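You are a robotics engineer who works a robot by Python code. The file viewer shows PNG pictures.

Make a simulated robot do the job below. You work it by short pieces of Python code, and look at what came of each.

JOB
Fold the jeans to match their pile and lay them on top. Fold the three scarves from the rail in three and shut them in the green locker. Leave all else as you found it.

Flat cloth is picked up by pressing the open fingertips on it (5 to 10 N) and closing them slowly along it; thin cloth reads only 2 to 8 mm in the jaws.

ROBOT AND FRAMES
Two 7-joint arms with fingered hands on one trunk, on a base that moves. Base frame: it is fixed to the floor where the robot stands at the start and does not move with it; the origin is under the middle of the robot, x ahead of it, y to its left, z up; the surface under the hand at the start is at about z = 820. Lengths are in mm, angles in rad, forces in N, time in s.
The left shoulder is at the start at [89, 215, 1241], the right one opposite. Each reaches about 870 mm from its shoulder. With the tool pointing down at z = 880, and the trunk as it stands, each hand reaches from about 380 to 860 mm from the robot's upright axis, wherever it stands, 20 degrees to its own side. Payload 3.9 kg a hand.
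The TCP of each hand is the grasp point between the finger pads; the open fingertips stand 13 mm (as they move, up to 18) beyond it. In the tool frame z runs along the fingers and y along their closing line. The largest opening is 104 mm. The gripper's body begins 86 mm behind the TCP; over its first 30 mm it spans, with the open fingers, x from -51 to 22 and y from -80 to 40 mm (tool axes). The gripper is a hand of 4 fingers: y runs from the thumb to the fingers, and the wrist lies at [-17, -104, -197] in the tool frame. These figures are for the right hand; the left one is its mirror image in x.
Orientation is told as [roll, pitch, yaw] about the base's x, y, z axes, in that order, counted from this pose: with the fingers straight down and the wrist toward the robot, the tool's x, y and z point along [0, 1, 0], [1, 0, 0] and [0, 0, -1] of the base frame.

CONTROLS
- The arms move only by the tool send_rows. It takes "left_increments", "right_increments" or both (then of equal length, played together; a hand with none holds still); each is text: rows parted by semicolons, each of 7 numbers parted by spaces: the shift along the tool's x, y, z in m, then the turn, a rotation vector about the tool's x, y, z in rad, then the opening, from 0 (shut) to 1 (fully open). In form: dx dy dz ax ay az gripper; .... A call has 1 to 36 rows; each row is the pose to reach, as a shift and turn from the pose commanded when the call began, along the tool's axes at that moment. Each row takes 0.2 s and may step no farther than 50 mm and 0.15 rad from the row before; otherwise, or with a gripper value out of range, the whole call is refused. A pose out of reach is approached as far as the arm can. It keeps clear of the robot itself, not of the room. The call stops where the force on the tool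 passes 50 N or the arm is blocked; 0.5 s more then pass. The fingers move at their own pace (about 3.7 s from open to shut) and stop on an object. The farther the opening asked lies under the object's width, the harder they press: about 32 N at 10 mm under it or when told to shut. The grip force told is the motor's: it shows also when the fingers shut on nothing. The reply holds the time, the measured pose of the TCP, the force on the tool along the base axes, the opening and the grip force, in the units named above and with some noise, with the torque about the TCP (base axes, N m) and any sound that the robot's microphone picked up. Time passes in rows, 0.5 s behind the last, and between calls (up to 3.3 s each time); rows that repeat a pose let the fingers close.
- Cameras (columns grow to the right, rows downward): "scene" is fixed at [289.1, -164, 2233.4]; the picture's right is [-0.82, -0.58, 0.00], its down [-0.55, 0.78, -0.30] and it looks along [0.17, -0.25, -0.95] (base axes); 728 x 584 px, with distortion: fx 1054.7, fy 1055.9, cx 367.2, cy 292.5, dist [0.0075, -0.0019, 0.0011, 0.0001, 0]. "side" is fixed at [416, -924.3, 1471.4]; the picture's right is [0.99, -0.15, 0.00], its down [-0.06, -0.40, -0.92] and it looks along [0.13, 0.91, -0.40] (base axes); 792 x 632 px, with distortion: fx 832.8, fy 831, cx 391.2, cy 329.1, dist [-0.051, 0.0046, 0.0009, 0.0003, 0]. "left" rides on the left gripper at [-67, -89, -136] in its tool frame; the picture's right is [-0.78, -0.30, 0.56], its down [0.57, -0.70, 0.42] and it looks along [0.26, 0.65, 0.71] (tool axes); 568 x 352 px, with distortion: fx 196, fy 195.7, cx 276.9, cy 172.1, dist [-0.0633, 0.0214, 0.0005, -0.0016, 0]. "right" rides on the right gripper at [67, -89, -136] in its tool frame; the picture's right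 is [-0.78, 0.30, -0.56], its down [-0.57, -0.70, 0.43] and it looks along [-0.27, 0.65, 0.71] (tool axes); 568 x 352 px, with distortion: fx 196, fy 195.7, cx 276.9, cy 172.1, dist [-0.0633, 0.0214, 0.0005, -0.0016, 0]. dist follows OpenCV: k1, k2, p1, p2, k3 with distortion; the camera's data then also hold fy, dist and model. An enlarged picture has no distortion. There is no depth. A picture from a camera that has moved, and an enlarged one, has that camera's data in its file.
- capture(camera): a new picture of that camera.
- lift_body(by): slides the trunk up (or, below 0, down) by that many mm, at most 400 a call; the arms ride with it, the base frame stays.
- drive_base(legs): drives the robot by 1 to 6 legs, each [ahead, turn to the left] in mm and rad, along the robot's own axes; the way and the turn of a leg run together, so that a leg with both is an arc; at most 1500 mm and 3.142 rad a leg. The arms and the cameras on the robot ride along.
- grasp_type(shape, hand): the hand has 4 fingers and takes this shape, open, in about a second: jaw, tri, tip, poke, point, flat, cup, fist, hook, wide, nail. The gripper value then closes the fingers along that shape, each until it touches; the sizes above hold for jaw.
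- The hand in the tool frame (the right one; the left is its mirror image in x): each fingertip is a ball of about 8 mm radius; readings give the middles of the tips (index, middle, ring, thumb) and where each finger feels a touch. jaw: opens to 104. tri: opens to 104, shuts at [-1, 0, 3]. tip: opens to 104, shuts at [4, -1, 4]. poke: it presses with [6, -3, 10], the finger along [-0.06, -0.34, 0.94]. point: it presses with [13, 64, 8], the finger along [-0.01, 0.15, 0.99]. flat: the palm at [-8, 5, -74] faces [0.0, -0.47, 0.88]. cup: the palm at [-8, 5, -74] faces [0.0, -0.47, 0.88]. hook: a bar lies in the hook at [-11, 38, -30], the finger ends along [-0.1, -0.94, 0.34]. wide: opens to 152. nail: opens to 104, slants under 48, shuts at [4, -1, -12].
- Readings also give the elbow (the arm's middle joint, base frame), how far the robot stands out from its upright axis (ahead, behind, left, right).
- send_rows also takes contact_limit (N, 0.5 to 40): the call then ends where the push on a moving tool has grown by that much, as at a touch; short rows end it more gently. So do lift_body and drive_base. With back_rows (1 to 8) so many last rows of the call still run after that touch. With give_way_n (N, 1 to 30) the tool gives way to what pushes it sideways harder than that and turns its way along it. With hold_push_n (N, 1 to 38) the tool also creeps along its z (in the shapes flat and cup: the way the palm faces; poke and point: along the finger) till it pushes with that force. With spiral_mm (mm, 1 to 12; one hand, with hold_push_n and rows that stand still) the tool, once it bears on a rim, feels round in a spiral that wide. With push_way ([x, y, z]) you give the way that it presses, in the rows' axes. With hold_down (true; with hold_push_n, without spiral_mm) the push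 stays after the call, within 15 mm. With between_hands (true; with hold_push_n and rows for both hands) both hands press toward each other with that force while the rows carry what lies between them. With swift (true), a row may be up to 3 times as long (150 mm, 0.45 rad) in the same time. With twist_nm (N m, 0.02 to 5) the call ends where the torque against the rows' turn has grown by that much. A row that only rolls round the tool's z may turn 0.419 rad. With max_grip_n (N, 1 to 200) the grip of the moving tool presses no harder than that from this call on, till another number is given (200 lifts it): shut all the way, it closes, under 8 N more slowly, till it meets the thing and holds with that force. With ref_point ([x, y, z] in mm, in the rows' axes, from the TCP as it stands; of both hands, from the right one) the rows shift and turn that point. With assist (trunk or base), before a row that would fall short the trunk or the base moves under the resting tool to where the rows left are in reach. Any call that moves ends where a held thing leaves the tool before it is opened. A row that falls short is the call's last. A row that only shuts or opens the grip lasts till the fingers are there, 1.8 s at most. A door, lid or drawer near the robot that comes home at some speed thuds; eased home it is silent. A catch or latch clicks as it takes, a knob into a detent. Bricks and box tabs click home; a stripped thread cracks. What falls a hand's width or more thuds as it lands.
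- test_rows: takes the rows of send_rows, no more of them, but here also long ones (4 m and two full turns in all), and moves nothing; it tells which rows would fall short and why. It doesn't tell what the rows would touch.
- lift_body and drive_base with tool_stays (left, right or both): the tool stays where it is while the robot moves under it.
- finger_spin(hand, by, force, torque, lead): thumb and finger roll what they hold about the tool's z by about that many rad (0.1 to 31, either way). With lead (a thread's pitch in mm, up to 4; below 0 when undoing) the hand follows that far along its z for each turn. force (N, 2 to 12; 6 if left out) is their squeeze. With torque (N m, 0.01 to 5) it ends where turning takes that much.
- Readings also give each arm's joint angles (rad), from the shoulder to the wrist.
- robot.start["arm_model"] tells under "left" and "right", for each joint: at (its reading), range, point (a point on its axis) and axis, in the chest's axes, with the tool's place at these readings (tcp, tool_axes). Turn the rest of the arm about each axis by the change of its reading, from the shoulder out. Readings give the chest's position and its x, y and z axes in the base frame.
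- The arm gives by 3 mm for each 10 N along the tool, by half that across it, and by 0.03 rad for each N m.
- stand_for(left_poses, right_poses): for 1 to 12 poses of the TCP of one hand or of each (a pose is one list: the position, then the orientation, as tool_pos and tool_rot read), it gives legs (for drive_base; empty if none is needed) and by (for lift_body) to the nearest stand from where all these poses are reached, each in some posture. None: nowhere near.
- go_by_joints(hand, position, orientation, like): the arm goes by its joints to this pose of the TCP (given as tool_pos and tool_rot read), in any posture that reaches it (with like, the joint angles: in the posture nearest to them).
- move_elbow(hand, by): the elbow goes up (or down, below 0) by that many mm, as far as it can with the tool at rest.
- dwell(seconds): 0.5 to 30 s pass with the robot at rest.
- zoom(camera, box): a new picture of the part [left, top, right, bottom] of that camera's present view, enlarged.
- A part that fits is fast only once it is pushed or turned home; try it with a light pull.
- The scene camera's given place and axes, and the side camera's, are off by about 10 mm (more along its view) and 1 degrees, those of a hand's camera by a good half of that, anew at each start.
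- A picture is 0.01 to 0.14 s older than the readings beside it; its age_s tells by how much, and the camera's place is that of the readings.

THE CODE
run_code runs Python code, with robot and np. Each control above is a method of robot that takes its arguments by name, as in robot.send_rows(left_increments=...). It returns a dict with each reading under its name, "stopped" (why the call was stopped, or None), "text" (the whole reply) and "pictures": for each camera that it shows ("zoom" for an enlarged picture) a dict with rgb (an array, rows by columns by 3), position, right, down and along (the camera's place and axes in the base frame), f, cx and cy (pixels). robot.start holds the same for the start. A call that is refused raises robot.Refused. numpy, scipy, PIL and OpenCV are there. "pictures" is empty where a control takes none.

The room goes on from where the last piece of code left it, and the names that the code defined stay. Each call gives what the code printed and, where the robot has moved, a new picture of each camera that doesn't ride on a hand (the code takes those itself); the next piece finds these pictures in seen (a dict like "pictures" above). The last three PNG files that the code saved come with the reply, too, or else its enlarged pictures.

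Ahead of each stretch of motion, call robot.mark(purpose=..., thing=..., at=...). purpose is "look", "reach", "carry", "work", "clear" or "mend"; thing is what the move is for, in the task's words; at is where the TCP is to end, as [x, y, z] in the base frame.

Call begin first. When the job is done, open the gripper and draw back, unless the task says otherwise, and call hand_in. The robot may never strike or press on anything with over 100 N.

Request:
begin()

```text
The code runs in /workdir/runs/start0.
t: 0.0
left_tool_pos: [598.6, -100.2, 1264.4]
left_tool_rot: [0.0, -0.007, 0.0]
left_ft_force: [0.0, 0.0, 0.0]
left_wrist_torque: [0.0, 0.0, 0.0]
left_finger_gap: 103.7
left_grasp_force: 0.1
left_shape: jaw
left_fingertips: [[-12.1, 59.5, 3.0], [11.6, 59.1, 4.6], [34.9, 60.2, -0.3], [-0.4, -60.4, 0.7]]
left_joint angles: [1.951, 0.52, -1.15, 1.073, -1.826, 1.564, -2.185]
left_elbow: [351.9, 214.1, 1365.1]
right_tool_pos: [372.2, -475.3, 1312.1]
right_tool_rot: [-0.005, 0.005, 0.009]
right_ft_force: [0.0, 0.0, 0.0]
right_wrist_torque: [0.0, 0.0, 0.0]
right_finger_gap: 103.7
right_grasp_force: 0.0
right_shape: jaw
right_fingertips: [[12.2, 59.0, 2.8], [-11.3, 60.4, 3.5], [-35.2, 59.1, -0.1], [-0.3, -60.7, 1.1]]
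right_joint angles: [-0.67, 1.564, 1.496, 1.965, 1.803, -1.712, 0.3]
right_elbow: [21.9, -507.9, 1257.0]
trunk travel left (down, up): [-667.0, 273.0]
robot x, y, heading: [-1.1, -0.6, 0.0]
stands out: [680.0, 240.0, 290.0, 580.0]
chest position: [0.3, -0.1, 1214.3]
chest axes: [[1.0, 0.0, -0.0001], [0.0, 1.0, 0.0002], [0.0001, -0.0002, 1.0]]
at 0 s; pictures: scene, side
```

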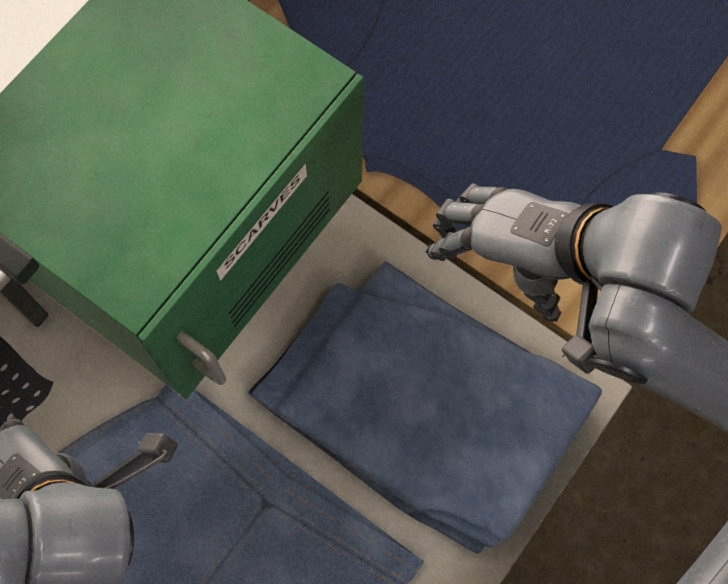

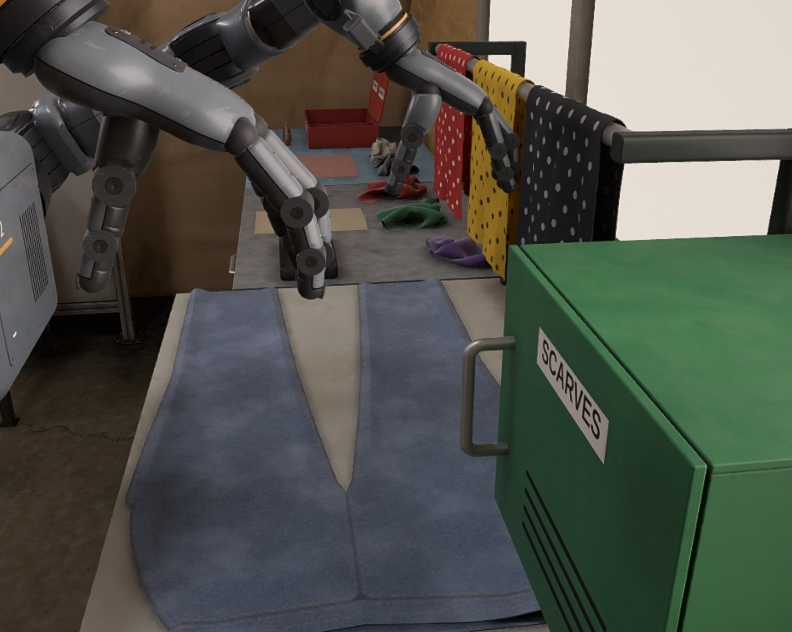

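```python
from PIL import Image
import cv2, json
print(robot.start.keys())
print(json.dumps(robot.start['arm_model'], default=lambda o: o.tolist()))
P={}
for c in ['scene','side','left','right']:
    r=robot.capture(camera=c)
    P[c]=r['pictures'][c]
    print(c,{k:v for k,v in P[c].items() if k!='rgb'})
def save(p,name,s=2):
    im=Image.fromarray(p['rgb'] if isinstance(p,dict) else p)
    im=im.resize((int(im.width*s),int(im.height*s)),Image.LANCZOS); im.save(name)
save(P['left'],'l.png'); save(P['right'],'r.png')
```

```text
dict_keys(['stopped', 'text', 't', 'left_tool_pos', 'left_tool_rot', 'left_ft_force', 'left_wrist_torque', 'left_finger_gap', 'left_grasp_force', 'left_shape', 'left_fingertips', 'left_joint angles', 'left_elbow', 'right_tool_pos', 'right_tool_rot', 'right_ft_force', 'right_wrist_torque', 'right_finger_gap', 'right_grasp_force', 'right_shape', 'right_fingertips', 'right_joint angles', 'right_elbow', 'trunk travel left (down, up)', 'robot x, y, heading', 'stands out', 'chest position', 'chest axes', 'pictures', 'arm_model'])
{"left": {"at": [1.95128, 0.51924, -1.14982, 1.07355, -1.82579, 1.56451, -2.18445], "range": [[-1.15192, 2.96706], [-0.40143, 2.56563], [-2.56563, 2.56563], [0.03491, 2.51327], [-2.86234, 2.86234], [-2.00713, 2.00713], [-3.00197, 3.00197]], "point": [[69.8, 153.8, 0.1], [88.9, 214.9, 27.0], [167.5, 223.7, 62.6], [351.9, 214.7, 150.8], [425.5, 142.2, 196.8], [492.3, -82.7, 246.2], [525.7, -82.8, 202.5]], "axis": [[0.0, -0.9554, -0.2954], [-0.3715, -0.2742, 0.887], [-0.9062, -0.1007, -0.4107], [0.4216, -0.1406, -0.8958], [-0.4609, 0.8176, -0.3452], [0.6493, 0.5758, 0.4968], [-0.6079, 0.0004, 0.7941]], "slides": [false, false, false, false, false, false, false], "tcp": [598.2, -99.6, 50.4], "tool_axes": [[0.0003, 1.0, -0.0002],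 [1.0, -0.0003, 0.0076], [0.0076, -0.0003, -1.0]]}, "right": {"at": [-0.67021, 1.56434, 1.49575, 1.96437, 1.8038, -1.71147, 0.29967], "range": [[-1.15192, 2.96706], [-0.40143, 2.56563], [-2.56563, 2.56563], [0.03491, 2.51327], [-2.86234, 2.86234], [-2.00713, 2.00713], [-3.00197, 3.00197]], "point": [[69.8, -153.3, 0.1], [57.1, -221.5, 4.4], [40.8, -306.6, 9.2], [22.2, -507.5, 43.1], [97.7, -502.5, 127.1], [268.4, -491.3, 295.2], [301.3, -491.3, 251.1]], "axis": [[0.0, -0.9553, 0.2957], [-0.7837, 0.1837, 0.5933], [-0.1874, -0.9807, 0.056], [-0.7371, 0.1781, 0.6519], [0.6715, 0.3014, 0.6769], [0.244, -0.9525, 0.1821], [0.5986, 0.0002, -0.8011]], "slides": [false, false, false, false, false, false, false], "tcp": [371.9, -474.8, 98.1], "tool_axes": [[-0.008, 1.0, -0.0057], [1.0, 0.0079, -0.0041], [-0.0041, -0.0057, -1.0]]}}
scene {'position': array([ 289.1, -164. , 2233.4]), 'right': array([-0.8156, -0.5786,  0.    ]), 'down': array([-0.5517,  0.7778, -0.3009]), 'along': array([ 0.1741, -0.2455, -0.9536]), 'f': 1054.7, 'cx': 367.2, 'cy': 292.5, 'fy': 1055.9, 'dist': array([ 0.0075, -0.0019,  0.0011,  0.0001,  0.    ]), 'model': 'radial', 'age_s': 0.119}
side {'position': array([ 416. , -924.3, 1471.4]), 'right': array([ 0.9891, -0.1469,  0.    ]), 'down': array([-0.0593, -0.399 , -0.915 ]), 'along': array([ 0.1344,  0.9051, -0.4034]), 'f': 832.8, 'cx': 391.2, 'cy': 329.1, 'fy': 831.0, 'dist': array([-0.051 ,  0.0046,  0.0009,  0.0003,  0.    ]), 'model': 'radial', 'age_s': 0.101}
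left {'position': array([ 508.7, -166.8, 1398.3]), 'right': array([-0.2919, -0.7767, -0.5582]), 'down': array([-0.6982,  0.5719, -0.4306]), 'along': array([ 0.6537,  0.264 , -0.7092]), 'f': 196.0, 'cx': 276.9, 'cy': 172.1, 'fy': 195.7, 'dist': array([-0.0633,  0.0214,  0.0005, -0.0016,  0.    ]), 'model': 'radial', 'age_s': 0.091}
right {'position': array([ 283.8, -407.8, 1447.9]), 'right': array([ 0.3051, -0.7694,  0.5611]), 'down': array([-0.6982, -0.5815, -0.4177]), 'along': array([ 0.6476, -0.2644, -0.7146]), 'f': 196.0, 'cx': 276.9, 'cy': 172.1, 'fy': 195.7, 'dist': array([-0.0633,  0.0214,  0.0005, -0.0016,  0.    ]), 'model': 'radial', 'age_s': 0.12}
at 0 s; pictures: l.png, r.png
```

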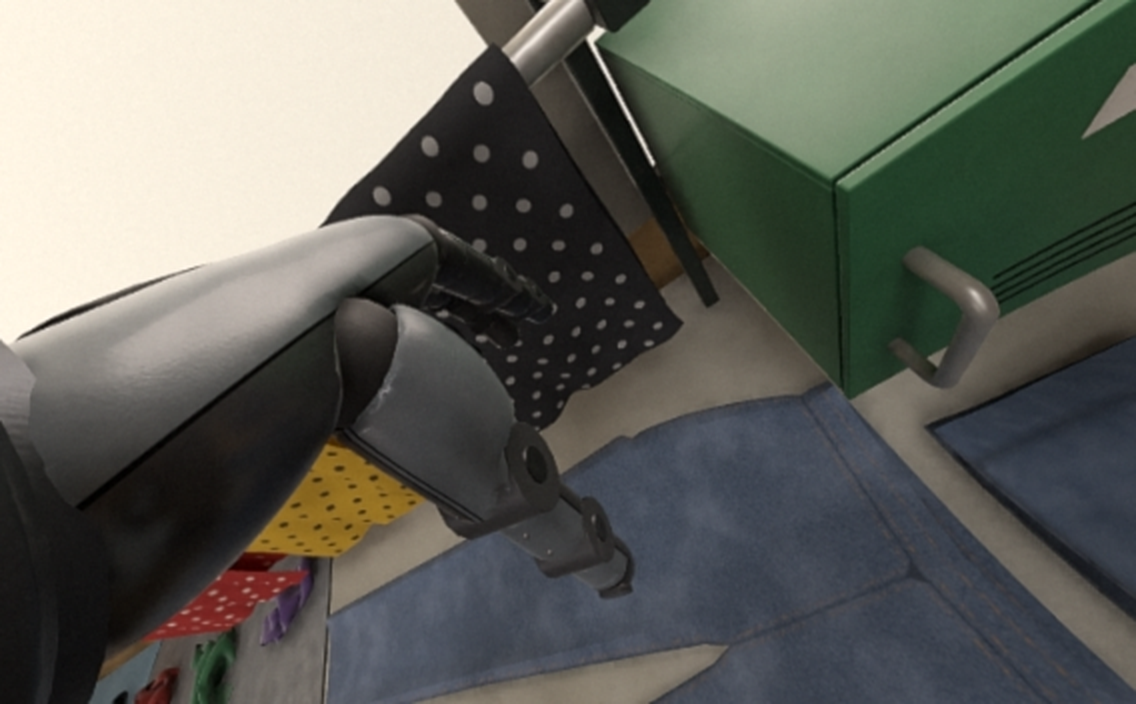

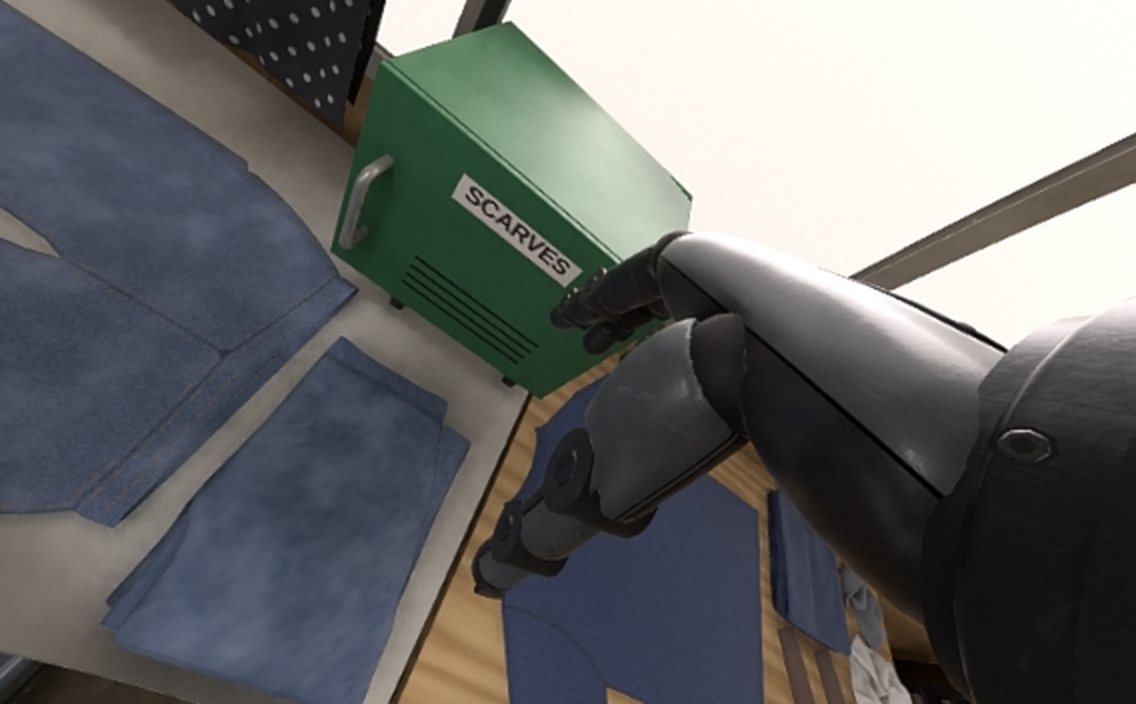

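```python
def K(p):
    return np.array([[p['f'],0,p['cx']],[0,p.get('fy',p['f']),p['cy']],[0,0,1.]])
def D(p):
    return np.array(p.get('dist',np.zeros(5)),float)
def Rm(p):
    return np.array([p['right'],p['down'],p['along']],float)
def ray(p,u,v):
    x=cv2.undistortPointsIter(np.array([[[u,v]]],float),K(p),D(p),None,None,(cv2.TERM_CRITERIA_COUNT|cv2.TERM_CRITERIA_EPS,100,1e-9))[0,0]
    d=Rm(p).T@np.array([x[0],x[1],1.]); return np.array(p['position'],float),d/np.linalg.norm(d)
def bp(p,u,v,z=820,ax=2):
    o,d=ray(p,u,v); return o+d*(z-o[ax])/d[ax]
def proj(p,X):
    X=np.atleast_2d(np.array(X,float)); Xc=(X-p['position'])@Rm(p).T
    return cv2.projectPoints(Xc,np.zeros(3),np.zeros(3),K(p),D(p))[0][:,0]
def tri(obs):
    A=np.zeros((3,3));b=np.zeros(3);rs=[]
    for p,u,v in obs:
        o,d=ray(p,u,v);M=np.eye(3)-np.outer(d,d);A+=M;b+=M@o;rs.append((o,M))
    X=np.linalg.solve(A,b)
    return X.round(1),[round(float(np.linalg.norm(M@(X-o))),1) for o,M in rs]
def ortho(p,z=820,x0=200,x1=1100,y0=-800,y1=1000,s=0.7,grid=100):
    # up = +x ; left = +y
    W=int((y1-y0)*s);H=int((x1-x0)*s)
    yy=y1-np.arange(W)/s; xx=x1-np.arange(H)/s
    Y,X=np.meshgrid(yy,xx)
    Pw=np.stack([X.ravel(),Y.ravel(),np.full(X.size,z)],1)
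    Xc=(Pw-p['position'])@Rm(p).T
    ok=Xc[:,2]>10
    zc=np.where(ok,Xc[:,2],1);a=Xc[:,0]/zc;b=Xc[:,1]/zc;r2=a*a+b*b
    k1,k2,p1,p2,k3=D(p)
    ok&=r2<4.5
    rad=1+k1*r2+k2*r2*r2+k3*r2**3
    ad=a*rad+2*p1*a*b+p2*(r2+2*a*a);bd=b*rad+p1*(r2+2*b*b)+2*p2*a*b
    u=p['f']*ad+p['cx'];v=p.get('fy',p['f'])*bd+p['cy']
    u[~ok]=-10
    im=cv2.remap(np.ascontiguousarray(p['rgb']),u.reshape(H,W).astype(np.float32),v.reshape(H,W).astype(np.float32),cv2.INTER_CUBIC)
    im=np.clip(255*(im/255.)**0.75,0,255).astype(np.uint8)
    if grid:
        ov=im.copy()
        for x in range(int(np.ceil(x0/grid)*grid),x1+1,grid):
            r=int((x1-x)*s);cv2.line(ov,(0,r),(W,r),(255,255,0),1)
        for y in range(int(np.ceil(y0/grid)*grid),y1+1,grid):
            c=int((y1-y)*s);cv2.line(ov,(c,0),(c,H),(255,255,0),1)
        im=cv2.addWeighted(im,0.75,ov,0.25,0)
        for x in range(int(np.ceil(x0/grid)*grid),x1+1,grid):
            r=int((x1-x)*s);cv2.putText(im,str(x),(2,r-2),0,0.4,(255,255,255),1)
        for y in range(int(np.ceil(y0/grid)*grid),y1+1,grid):
            c=int((y1-y)*s);cv2.putText(im,str(y),(c+2,H-4),0,0.4,(255,255,255),1)
    return im
save(ortho(P['scene'],x0=200,x1=950,y0=-800,y1=100,s=1.2),'o1.png',1)
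save(ortho(P['side'],x0=200,x1=1100,y0=-400,y1=1200,s=0.8),'o2.png',1)
z=robot.zoom(camera='scene',box=[230,240,630,570])['pictures']['zoom']
print(z['rgb'].shape)
save(np.clip(255*(z['rgb']/255.)**0.7,0,255).astype(np.uint8),'z.png',1.3)
```

```text
(581, 728, 3)
at 0 s; pictures: o1.png, o2.png, z.png
```

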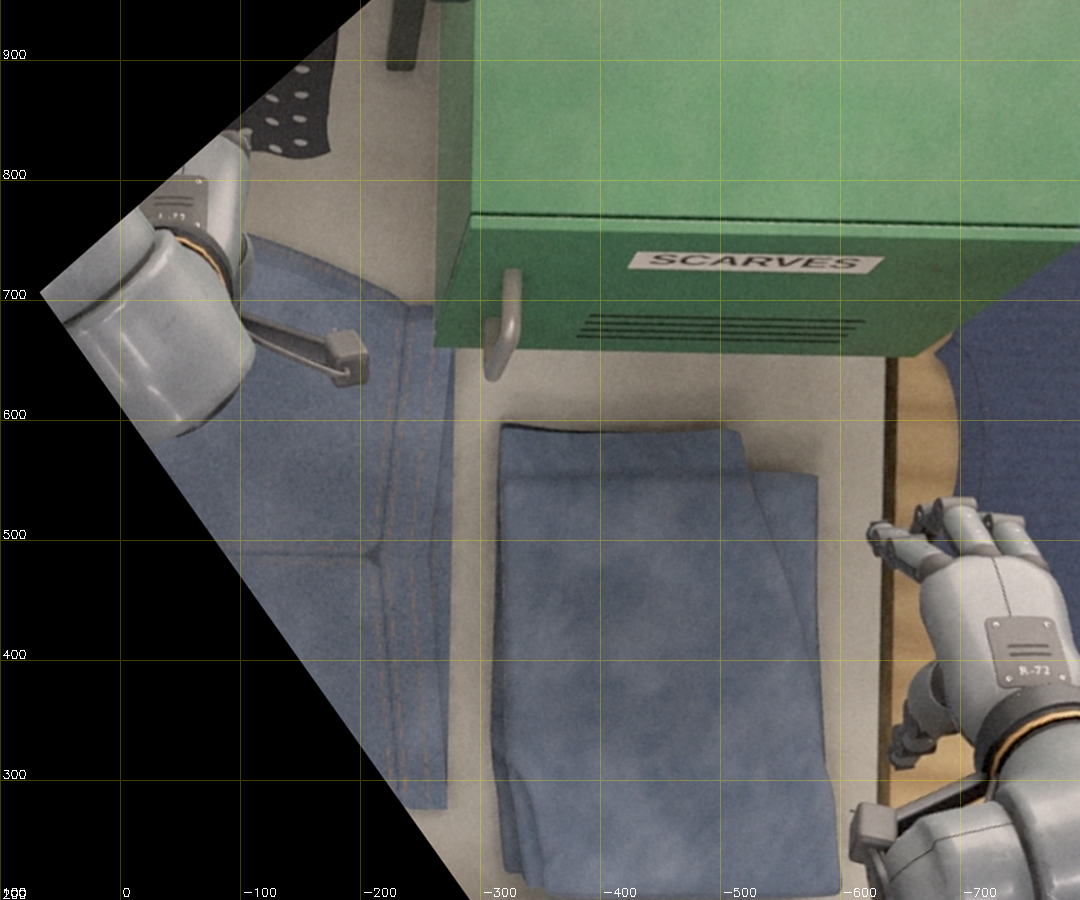

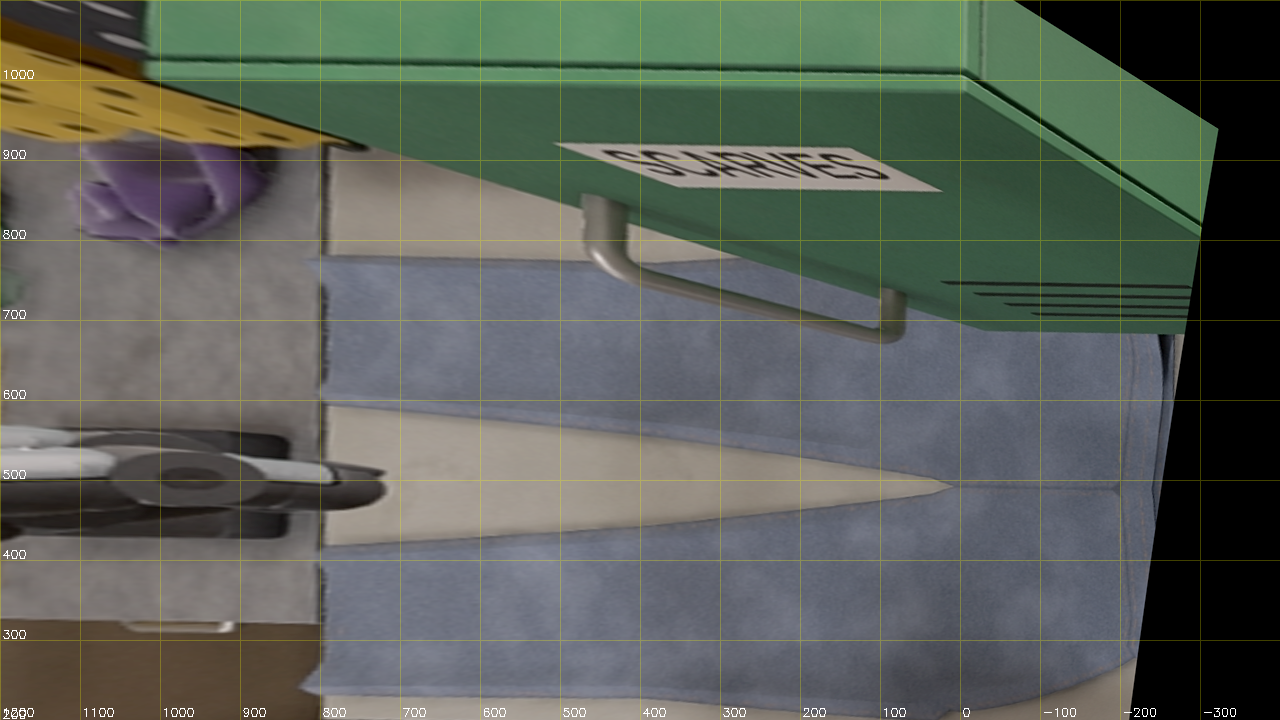

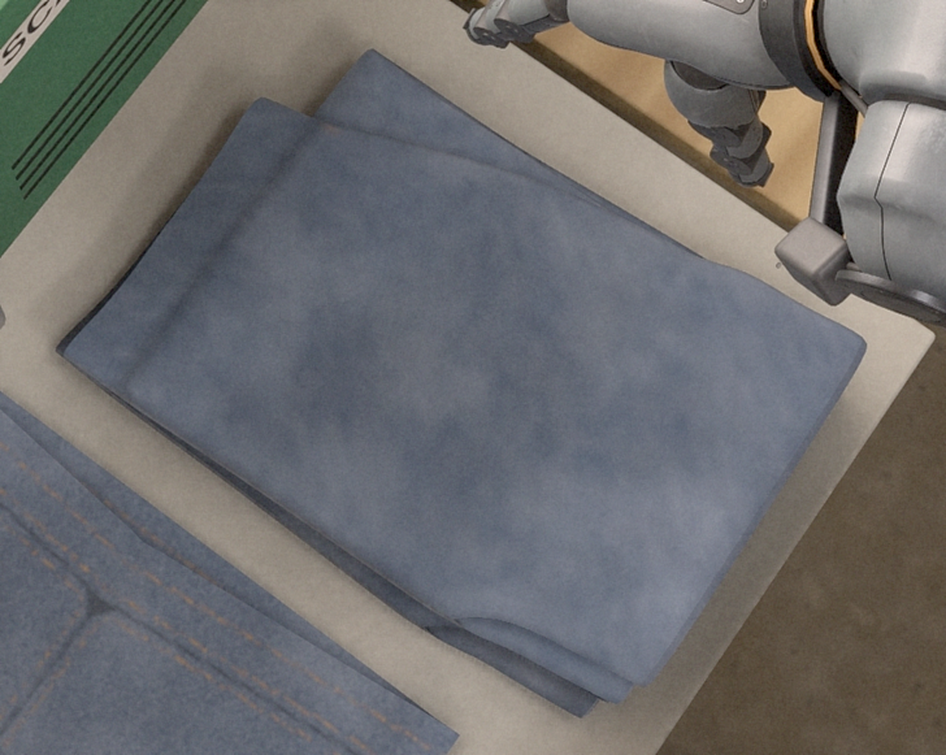

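```python
def gam(a,g=0.7): return np.clip(255*(a/255.)**g,0,255).astype(np.uint8)
Z={}
Z['rail']=robot.zoom(camera='side',box=[410,20,670,300])['pictures']['zoom']
Z['hem']=robot.zoom(camera='side',box=[150,220,520,400])['pictures']['zoom']
Z['pile']=robot.zoom(camera='right',box=[30,130,290,352])['pictures']['zoom']
for k in Z:
    print(k,Z[k]['rgb'].shape,{a:b for a,b in Z[k].items() if a!='rgb'})
    save(gam(Z[k]['rgb']),k+'.png',1.5)
S,Sd,L,R=P['scene'],P['side'],P['left'],P['right']
print('door TL',tri([(S,139,338),(Sd,508,247),(L,421,94),(R,191.5,31)]))
print('door BL',tri([(S,187,398),(Sd,497,497),(L,425,199),(R,166,125)]))
print('door TR',tri([(S,363,77),(Sd,706,468)]))
print('door BR',tri([(S,362,181),(R,270.5,198.5)]))
print('seam junction',tri([(S,267,505),(Sd,360,597),(L,457,287),(R,111.5,177)]))
print('crotch',tri([(Sd,346,492),(L,364,323.5),(R,30,128)]))
print('pile corner',tri([(S,252,391),(L,464,214),(R,171,168.5)]))
print('pile corner2',tri([(S,386,263),(R,235,221)]))
print('black corner',tri([(S,53,382),(L,341,161),(R,166,58.5)]))
```

```text
rail (632, 792, 3) {'position': array([ 416. , -924.3, 1471.4]), 'right': array([ 0.9891, -0.1469,  0.    ]), 'down': array([-0.0593, -0.399 , -0.915 ]), 'along': array([ 0.1344,  0.9051, -0.4034]), 'f': 1847.9, 'cx': 61.7, 'cy': 696.9, 'age_s': 0.101}
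hem (632, 792, 3) {'position': array([ 416. , -924.3, 1471.4]), 'right': array([ 0.9891, -0.1469,  0.    ]), 'down': array([-0.0593, -0.399 , -0.915 ]), 'along': array([ 0.1344,  0.9051, -0.4034]), 'f': 1774.4, 'cx': 516.9, 'cy': 357.3, 'age_s': 0.101}
pile (351, 568, 3) {'position': array([ 283.8, -407.8, 1447.9]), 'right': array([ 0.3051, -0.7694,  0.5611]), 'down': array([-0.6982, -0.5815, -0.4177]), 'along': array([ 0.6476, -0.2644, -0.7146]), 'f': 296.1, 'cx': 465.1, 'cy': 66.5, 'age_s': 0.12}
door TL (array([ 618.8, -250.7, 1244.6]), [4.8, 1.3, 6.8, 11.1])
door BL (array([ 618. , -251.7,  978.8]), [0.6, 5.4, 7.2, 12.0])
door TR (array([ 613.5, -610.2, 1246.7]), [3.7, 3.7])
door BR (array([ 613.2, -604.7,  969.9]), [4.2, 4.2])
seam junction (array([ 481.7, -211.9,  830.6]), [2.0, 5.9, 7.3, 12.9])
crotch (array([485.4,  -3.3, 824.4]), [7.4, 6.1, 11.4])
pile corner (array([ 583.9, -315.8,  852.7]), [3.8, 8.2, 12.1])
pile corner2 (array([ 545.6, -568.5,  844.5]), [3.2, 3.2])
black corner (array([ 715.9, -168.3, 1082.9]), [8.9, 10.9, 19.6])
at 0 s; pictures: rail.png, hem.png, pile.png
```

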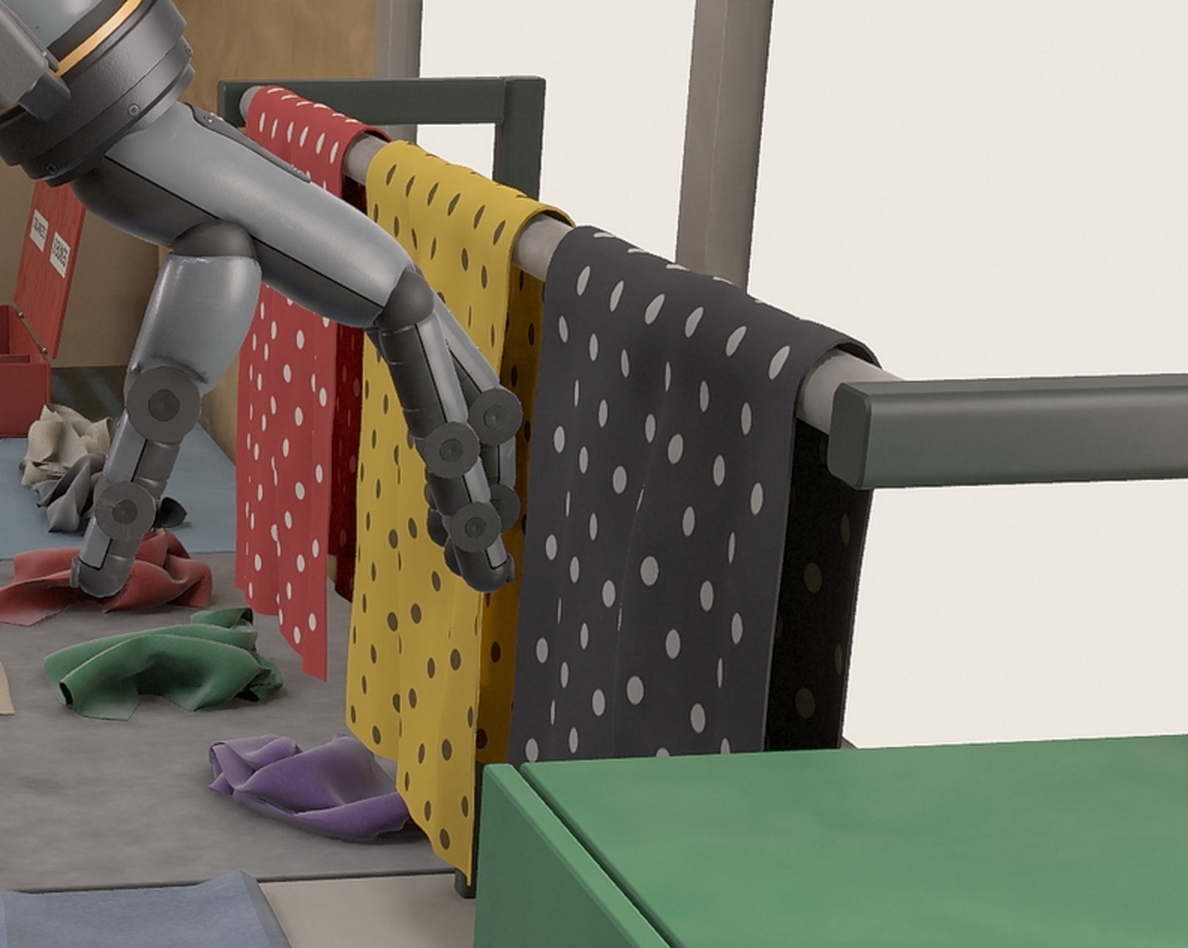

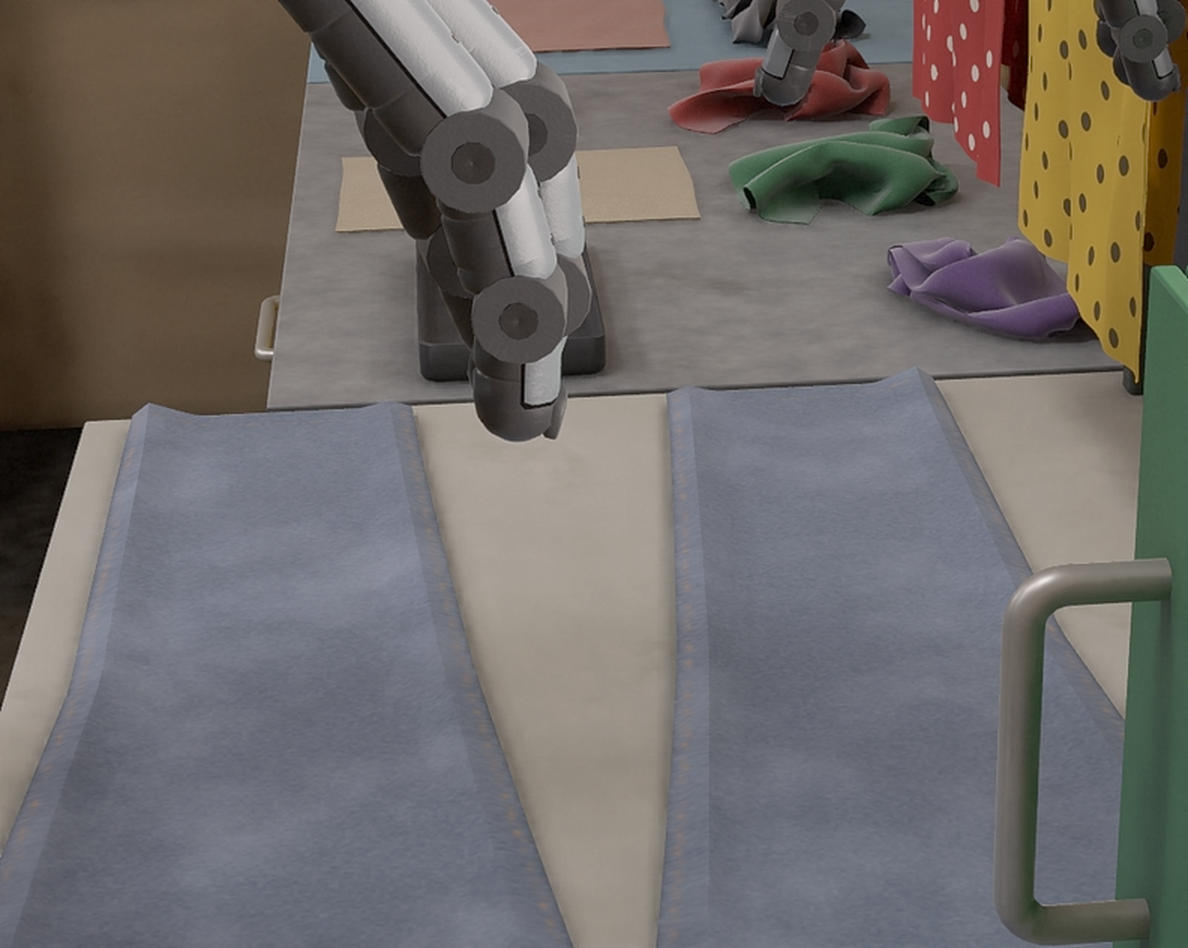

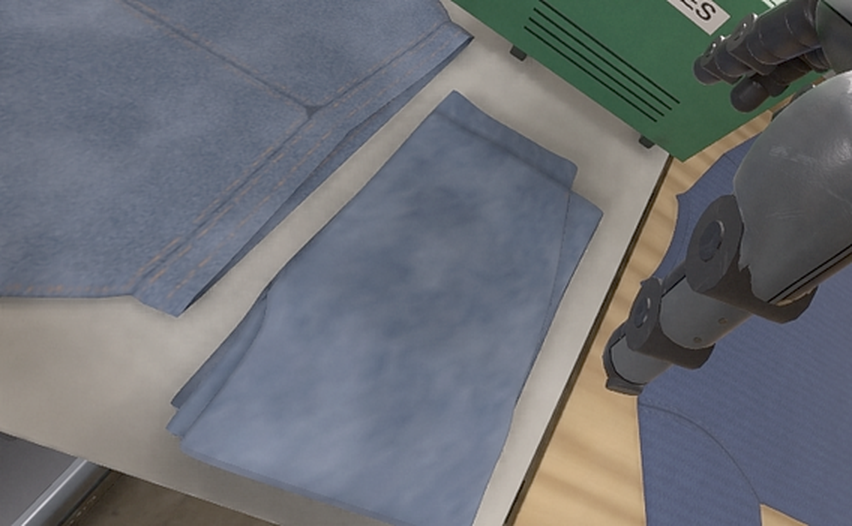

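```python
from scipy.spatial.transform import Rotation as Rot, Slerp
from scipy.optimize import least_squares
R0=np.array([[0,1,0],[1,0,0],[0,0,-1.]]).T
def rpy2R(r): return Rot.from_euler('xyz',r).as_matrix()@R0
def R2rpy(M): return Rot.from_matrix(M@R0.T).as_euler('xyz')
AM=robot.start['arm_model']
print(rpy2R(robot.start['right_tool_rot']).T.round(4), AM['right']['tool_axes'])
Z['lh']=robot.zoom(camera='left',box=[40,220,240,352])['pictures']['zoom']
Z['lb']=robot.zoom(camera='left',box=[150,0,450,220])['pictures']['zoom']
Z['rb']=robot.zoom(camera='right',box=[70,0,360,210])['pictures']['zoom']
for k in ['lh','lb','rb']:
    print(k,Z[k]['rgb'].shape)
    save(gam(Z[k]['rgb'],0.6),k+'.png',2)
```

```text
[[-0.009   0.9999 -0.005 ]
 [ 0.9999  0.009  -0.005 ]
 [-0.005  -0.005  -1.    ]] [[-0.008, 1.0, -0.0057], [1.0, 0.0079, -0.0041], [-0.0041, -0.0057, -1.0]]
lh (351, 568, 3)
lb (351, 568, 3)
rb (351, 568, 3)
at 0 s; pictures: lh.png, lb.png, rb.png
```

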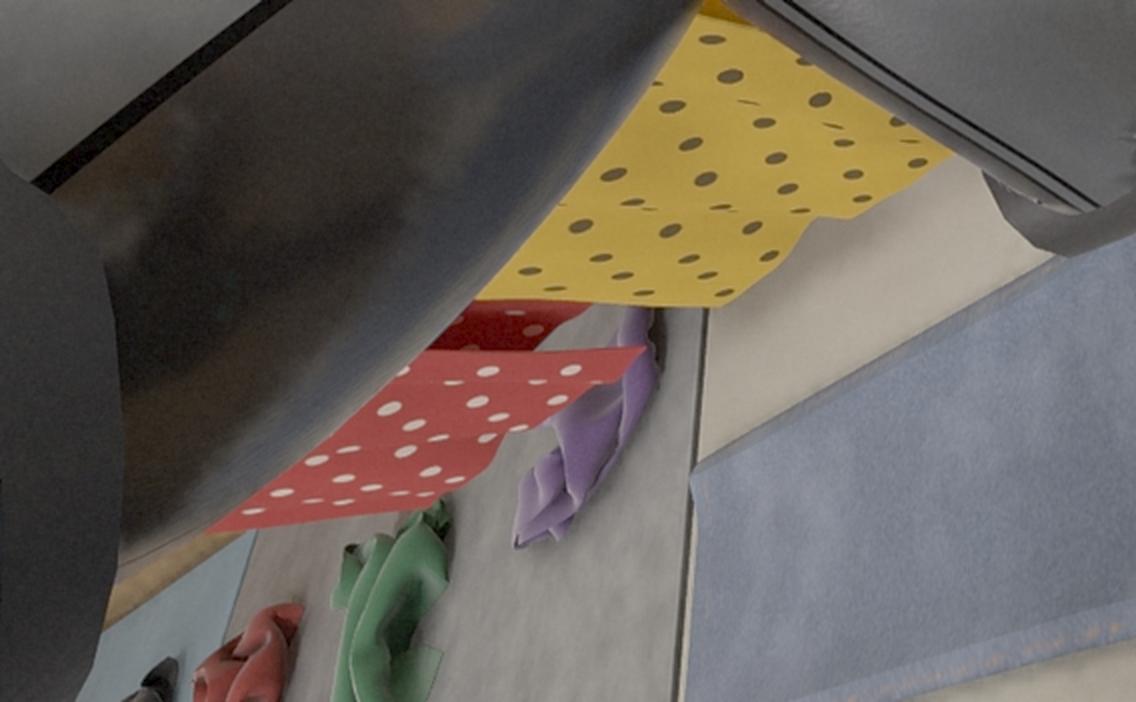

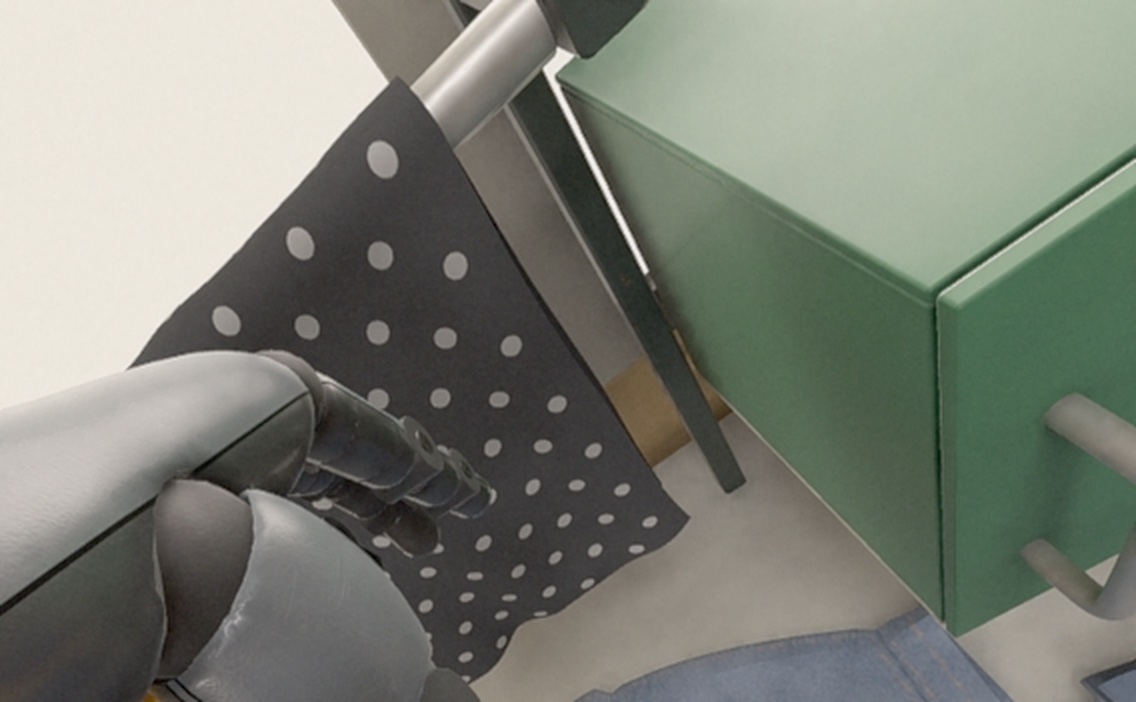

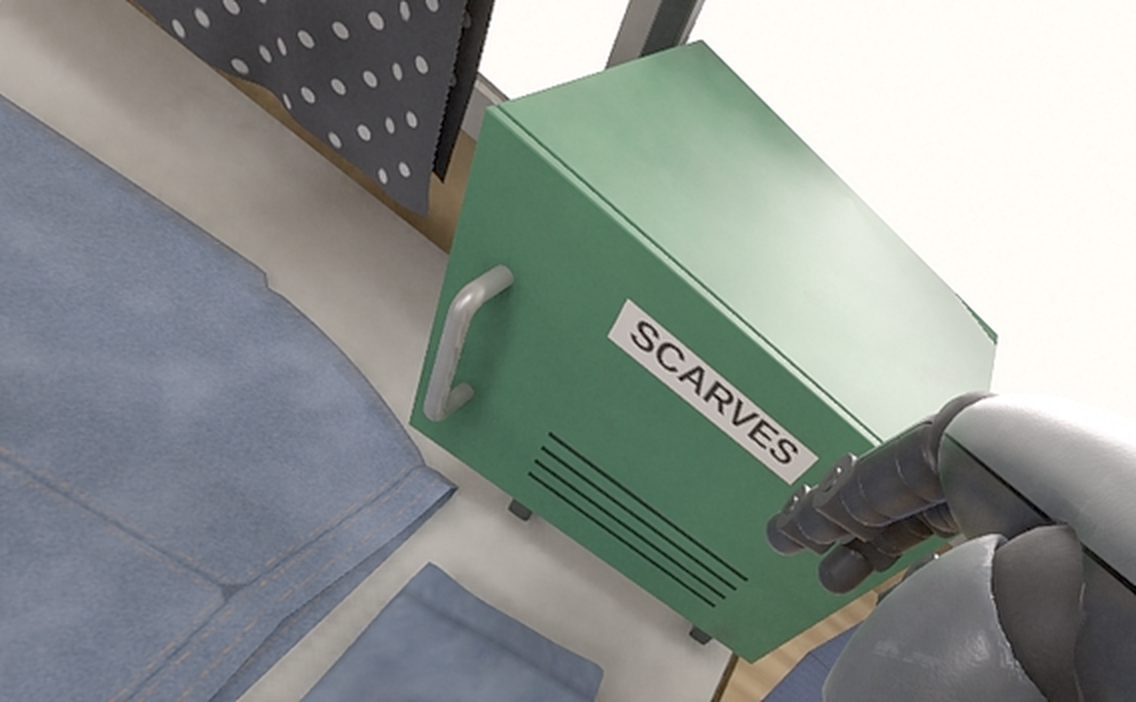

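```python
Z['s1']=robot.zoom(camera='scene',box=[0,60,460,520])['pictures']['zoom']
Z['d1']=robot.zoom(camera='side',box=[300,220,792,632])['pictures']['zoom']
Z['d2']=robot.zoom(camera='side',box=[0,0,420,330])['pictures']['zoom']
for k in ['s1','d1','d2']:
    print(k,Z[k]['rgb'].shape)
    save(gam(Z[k]['rgb'],0.7),k+'.png',1.5)
```

```text
s1 (581, 728, 3)
d1 (632, 792, 3)
d2 (632, 792, 3)
at 0 s; pictures: s1.png, d1.png, d2.png
```

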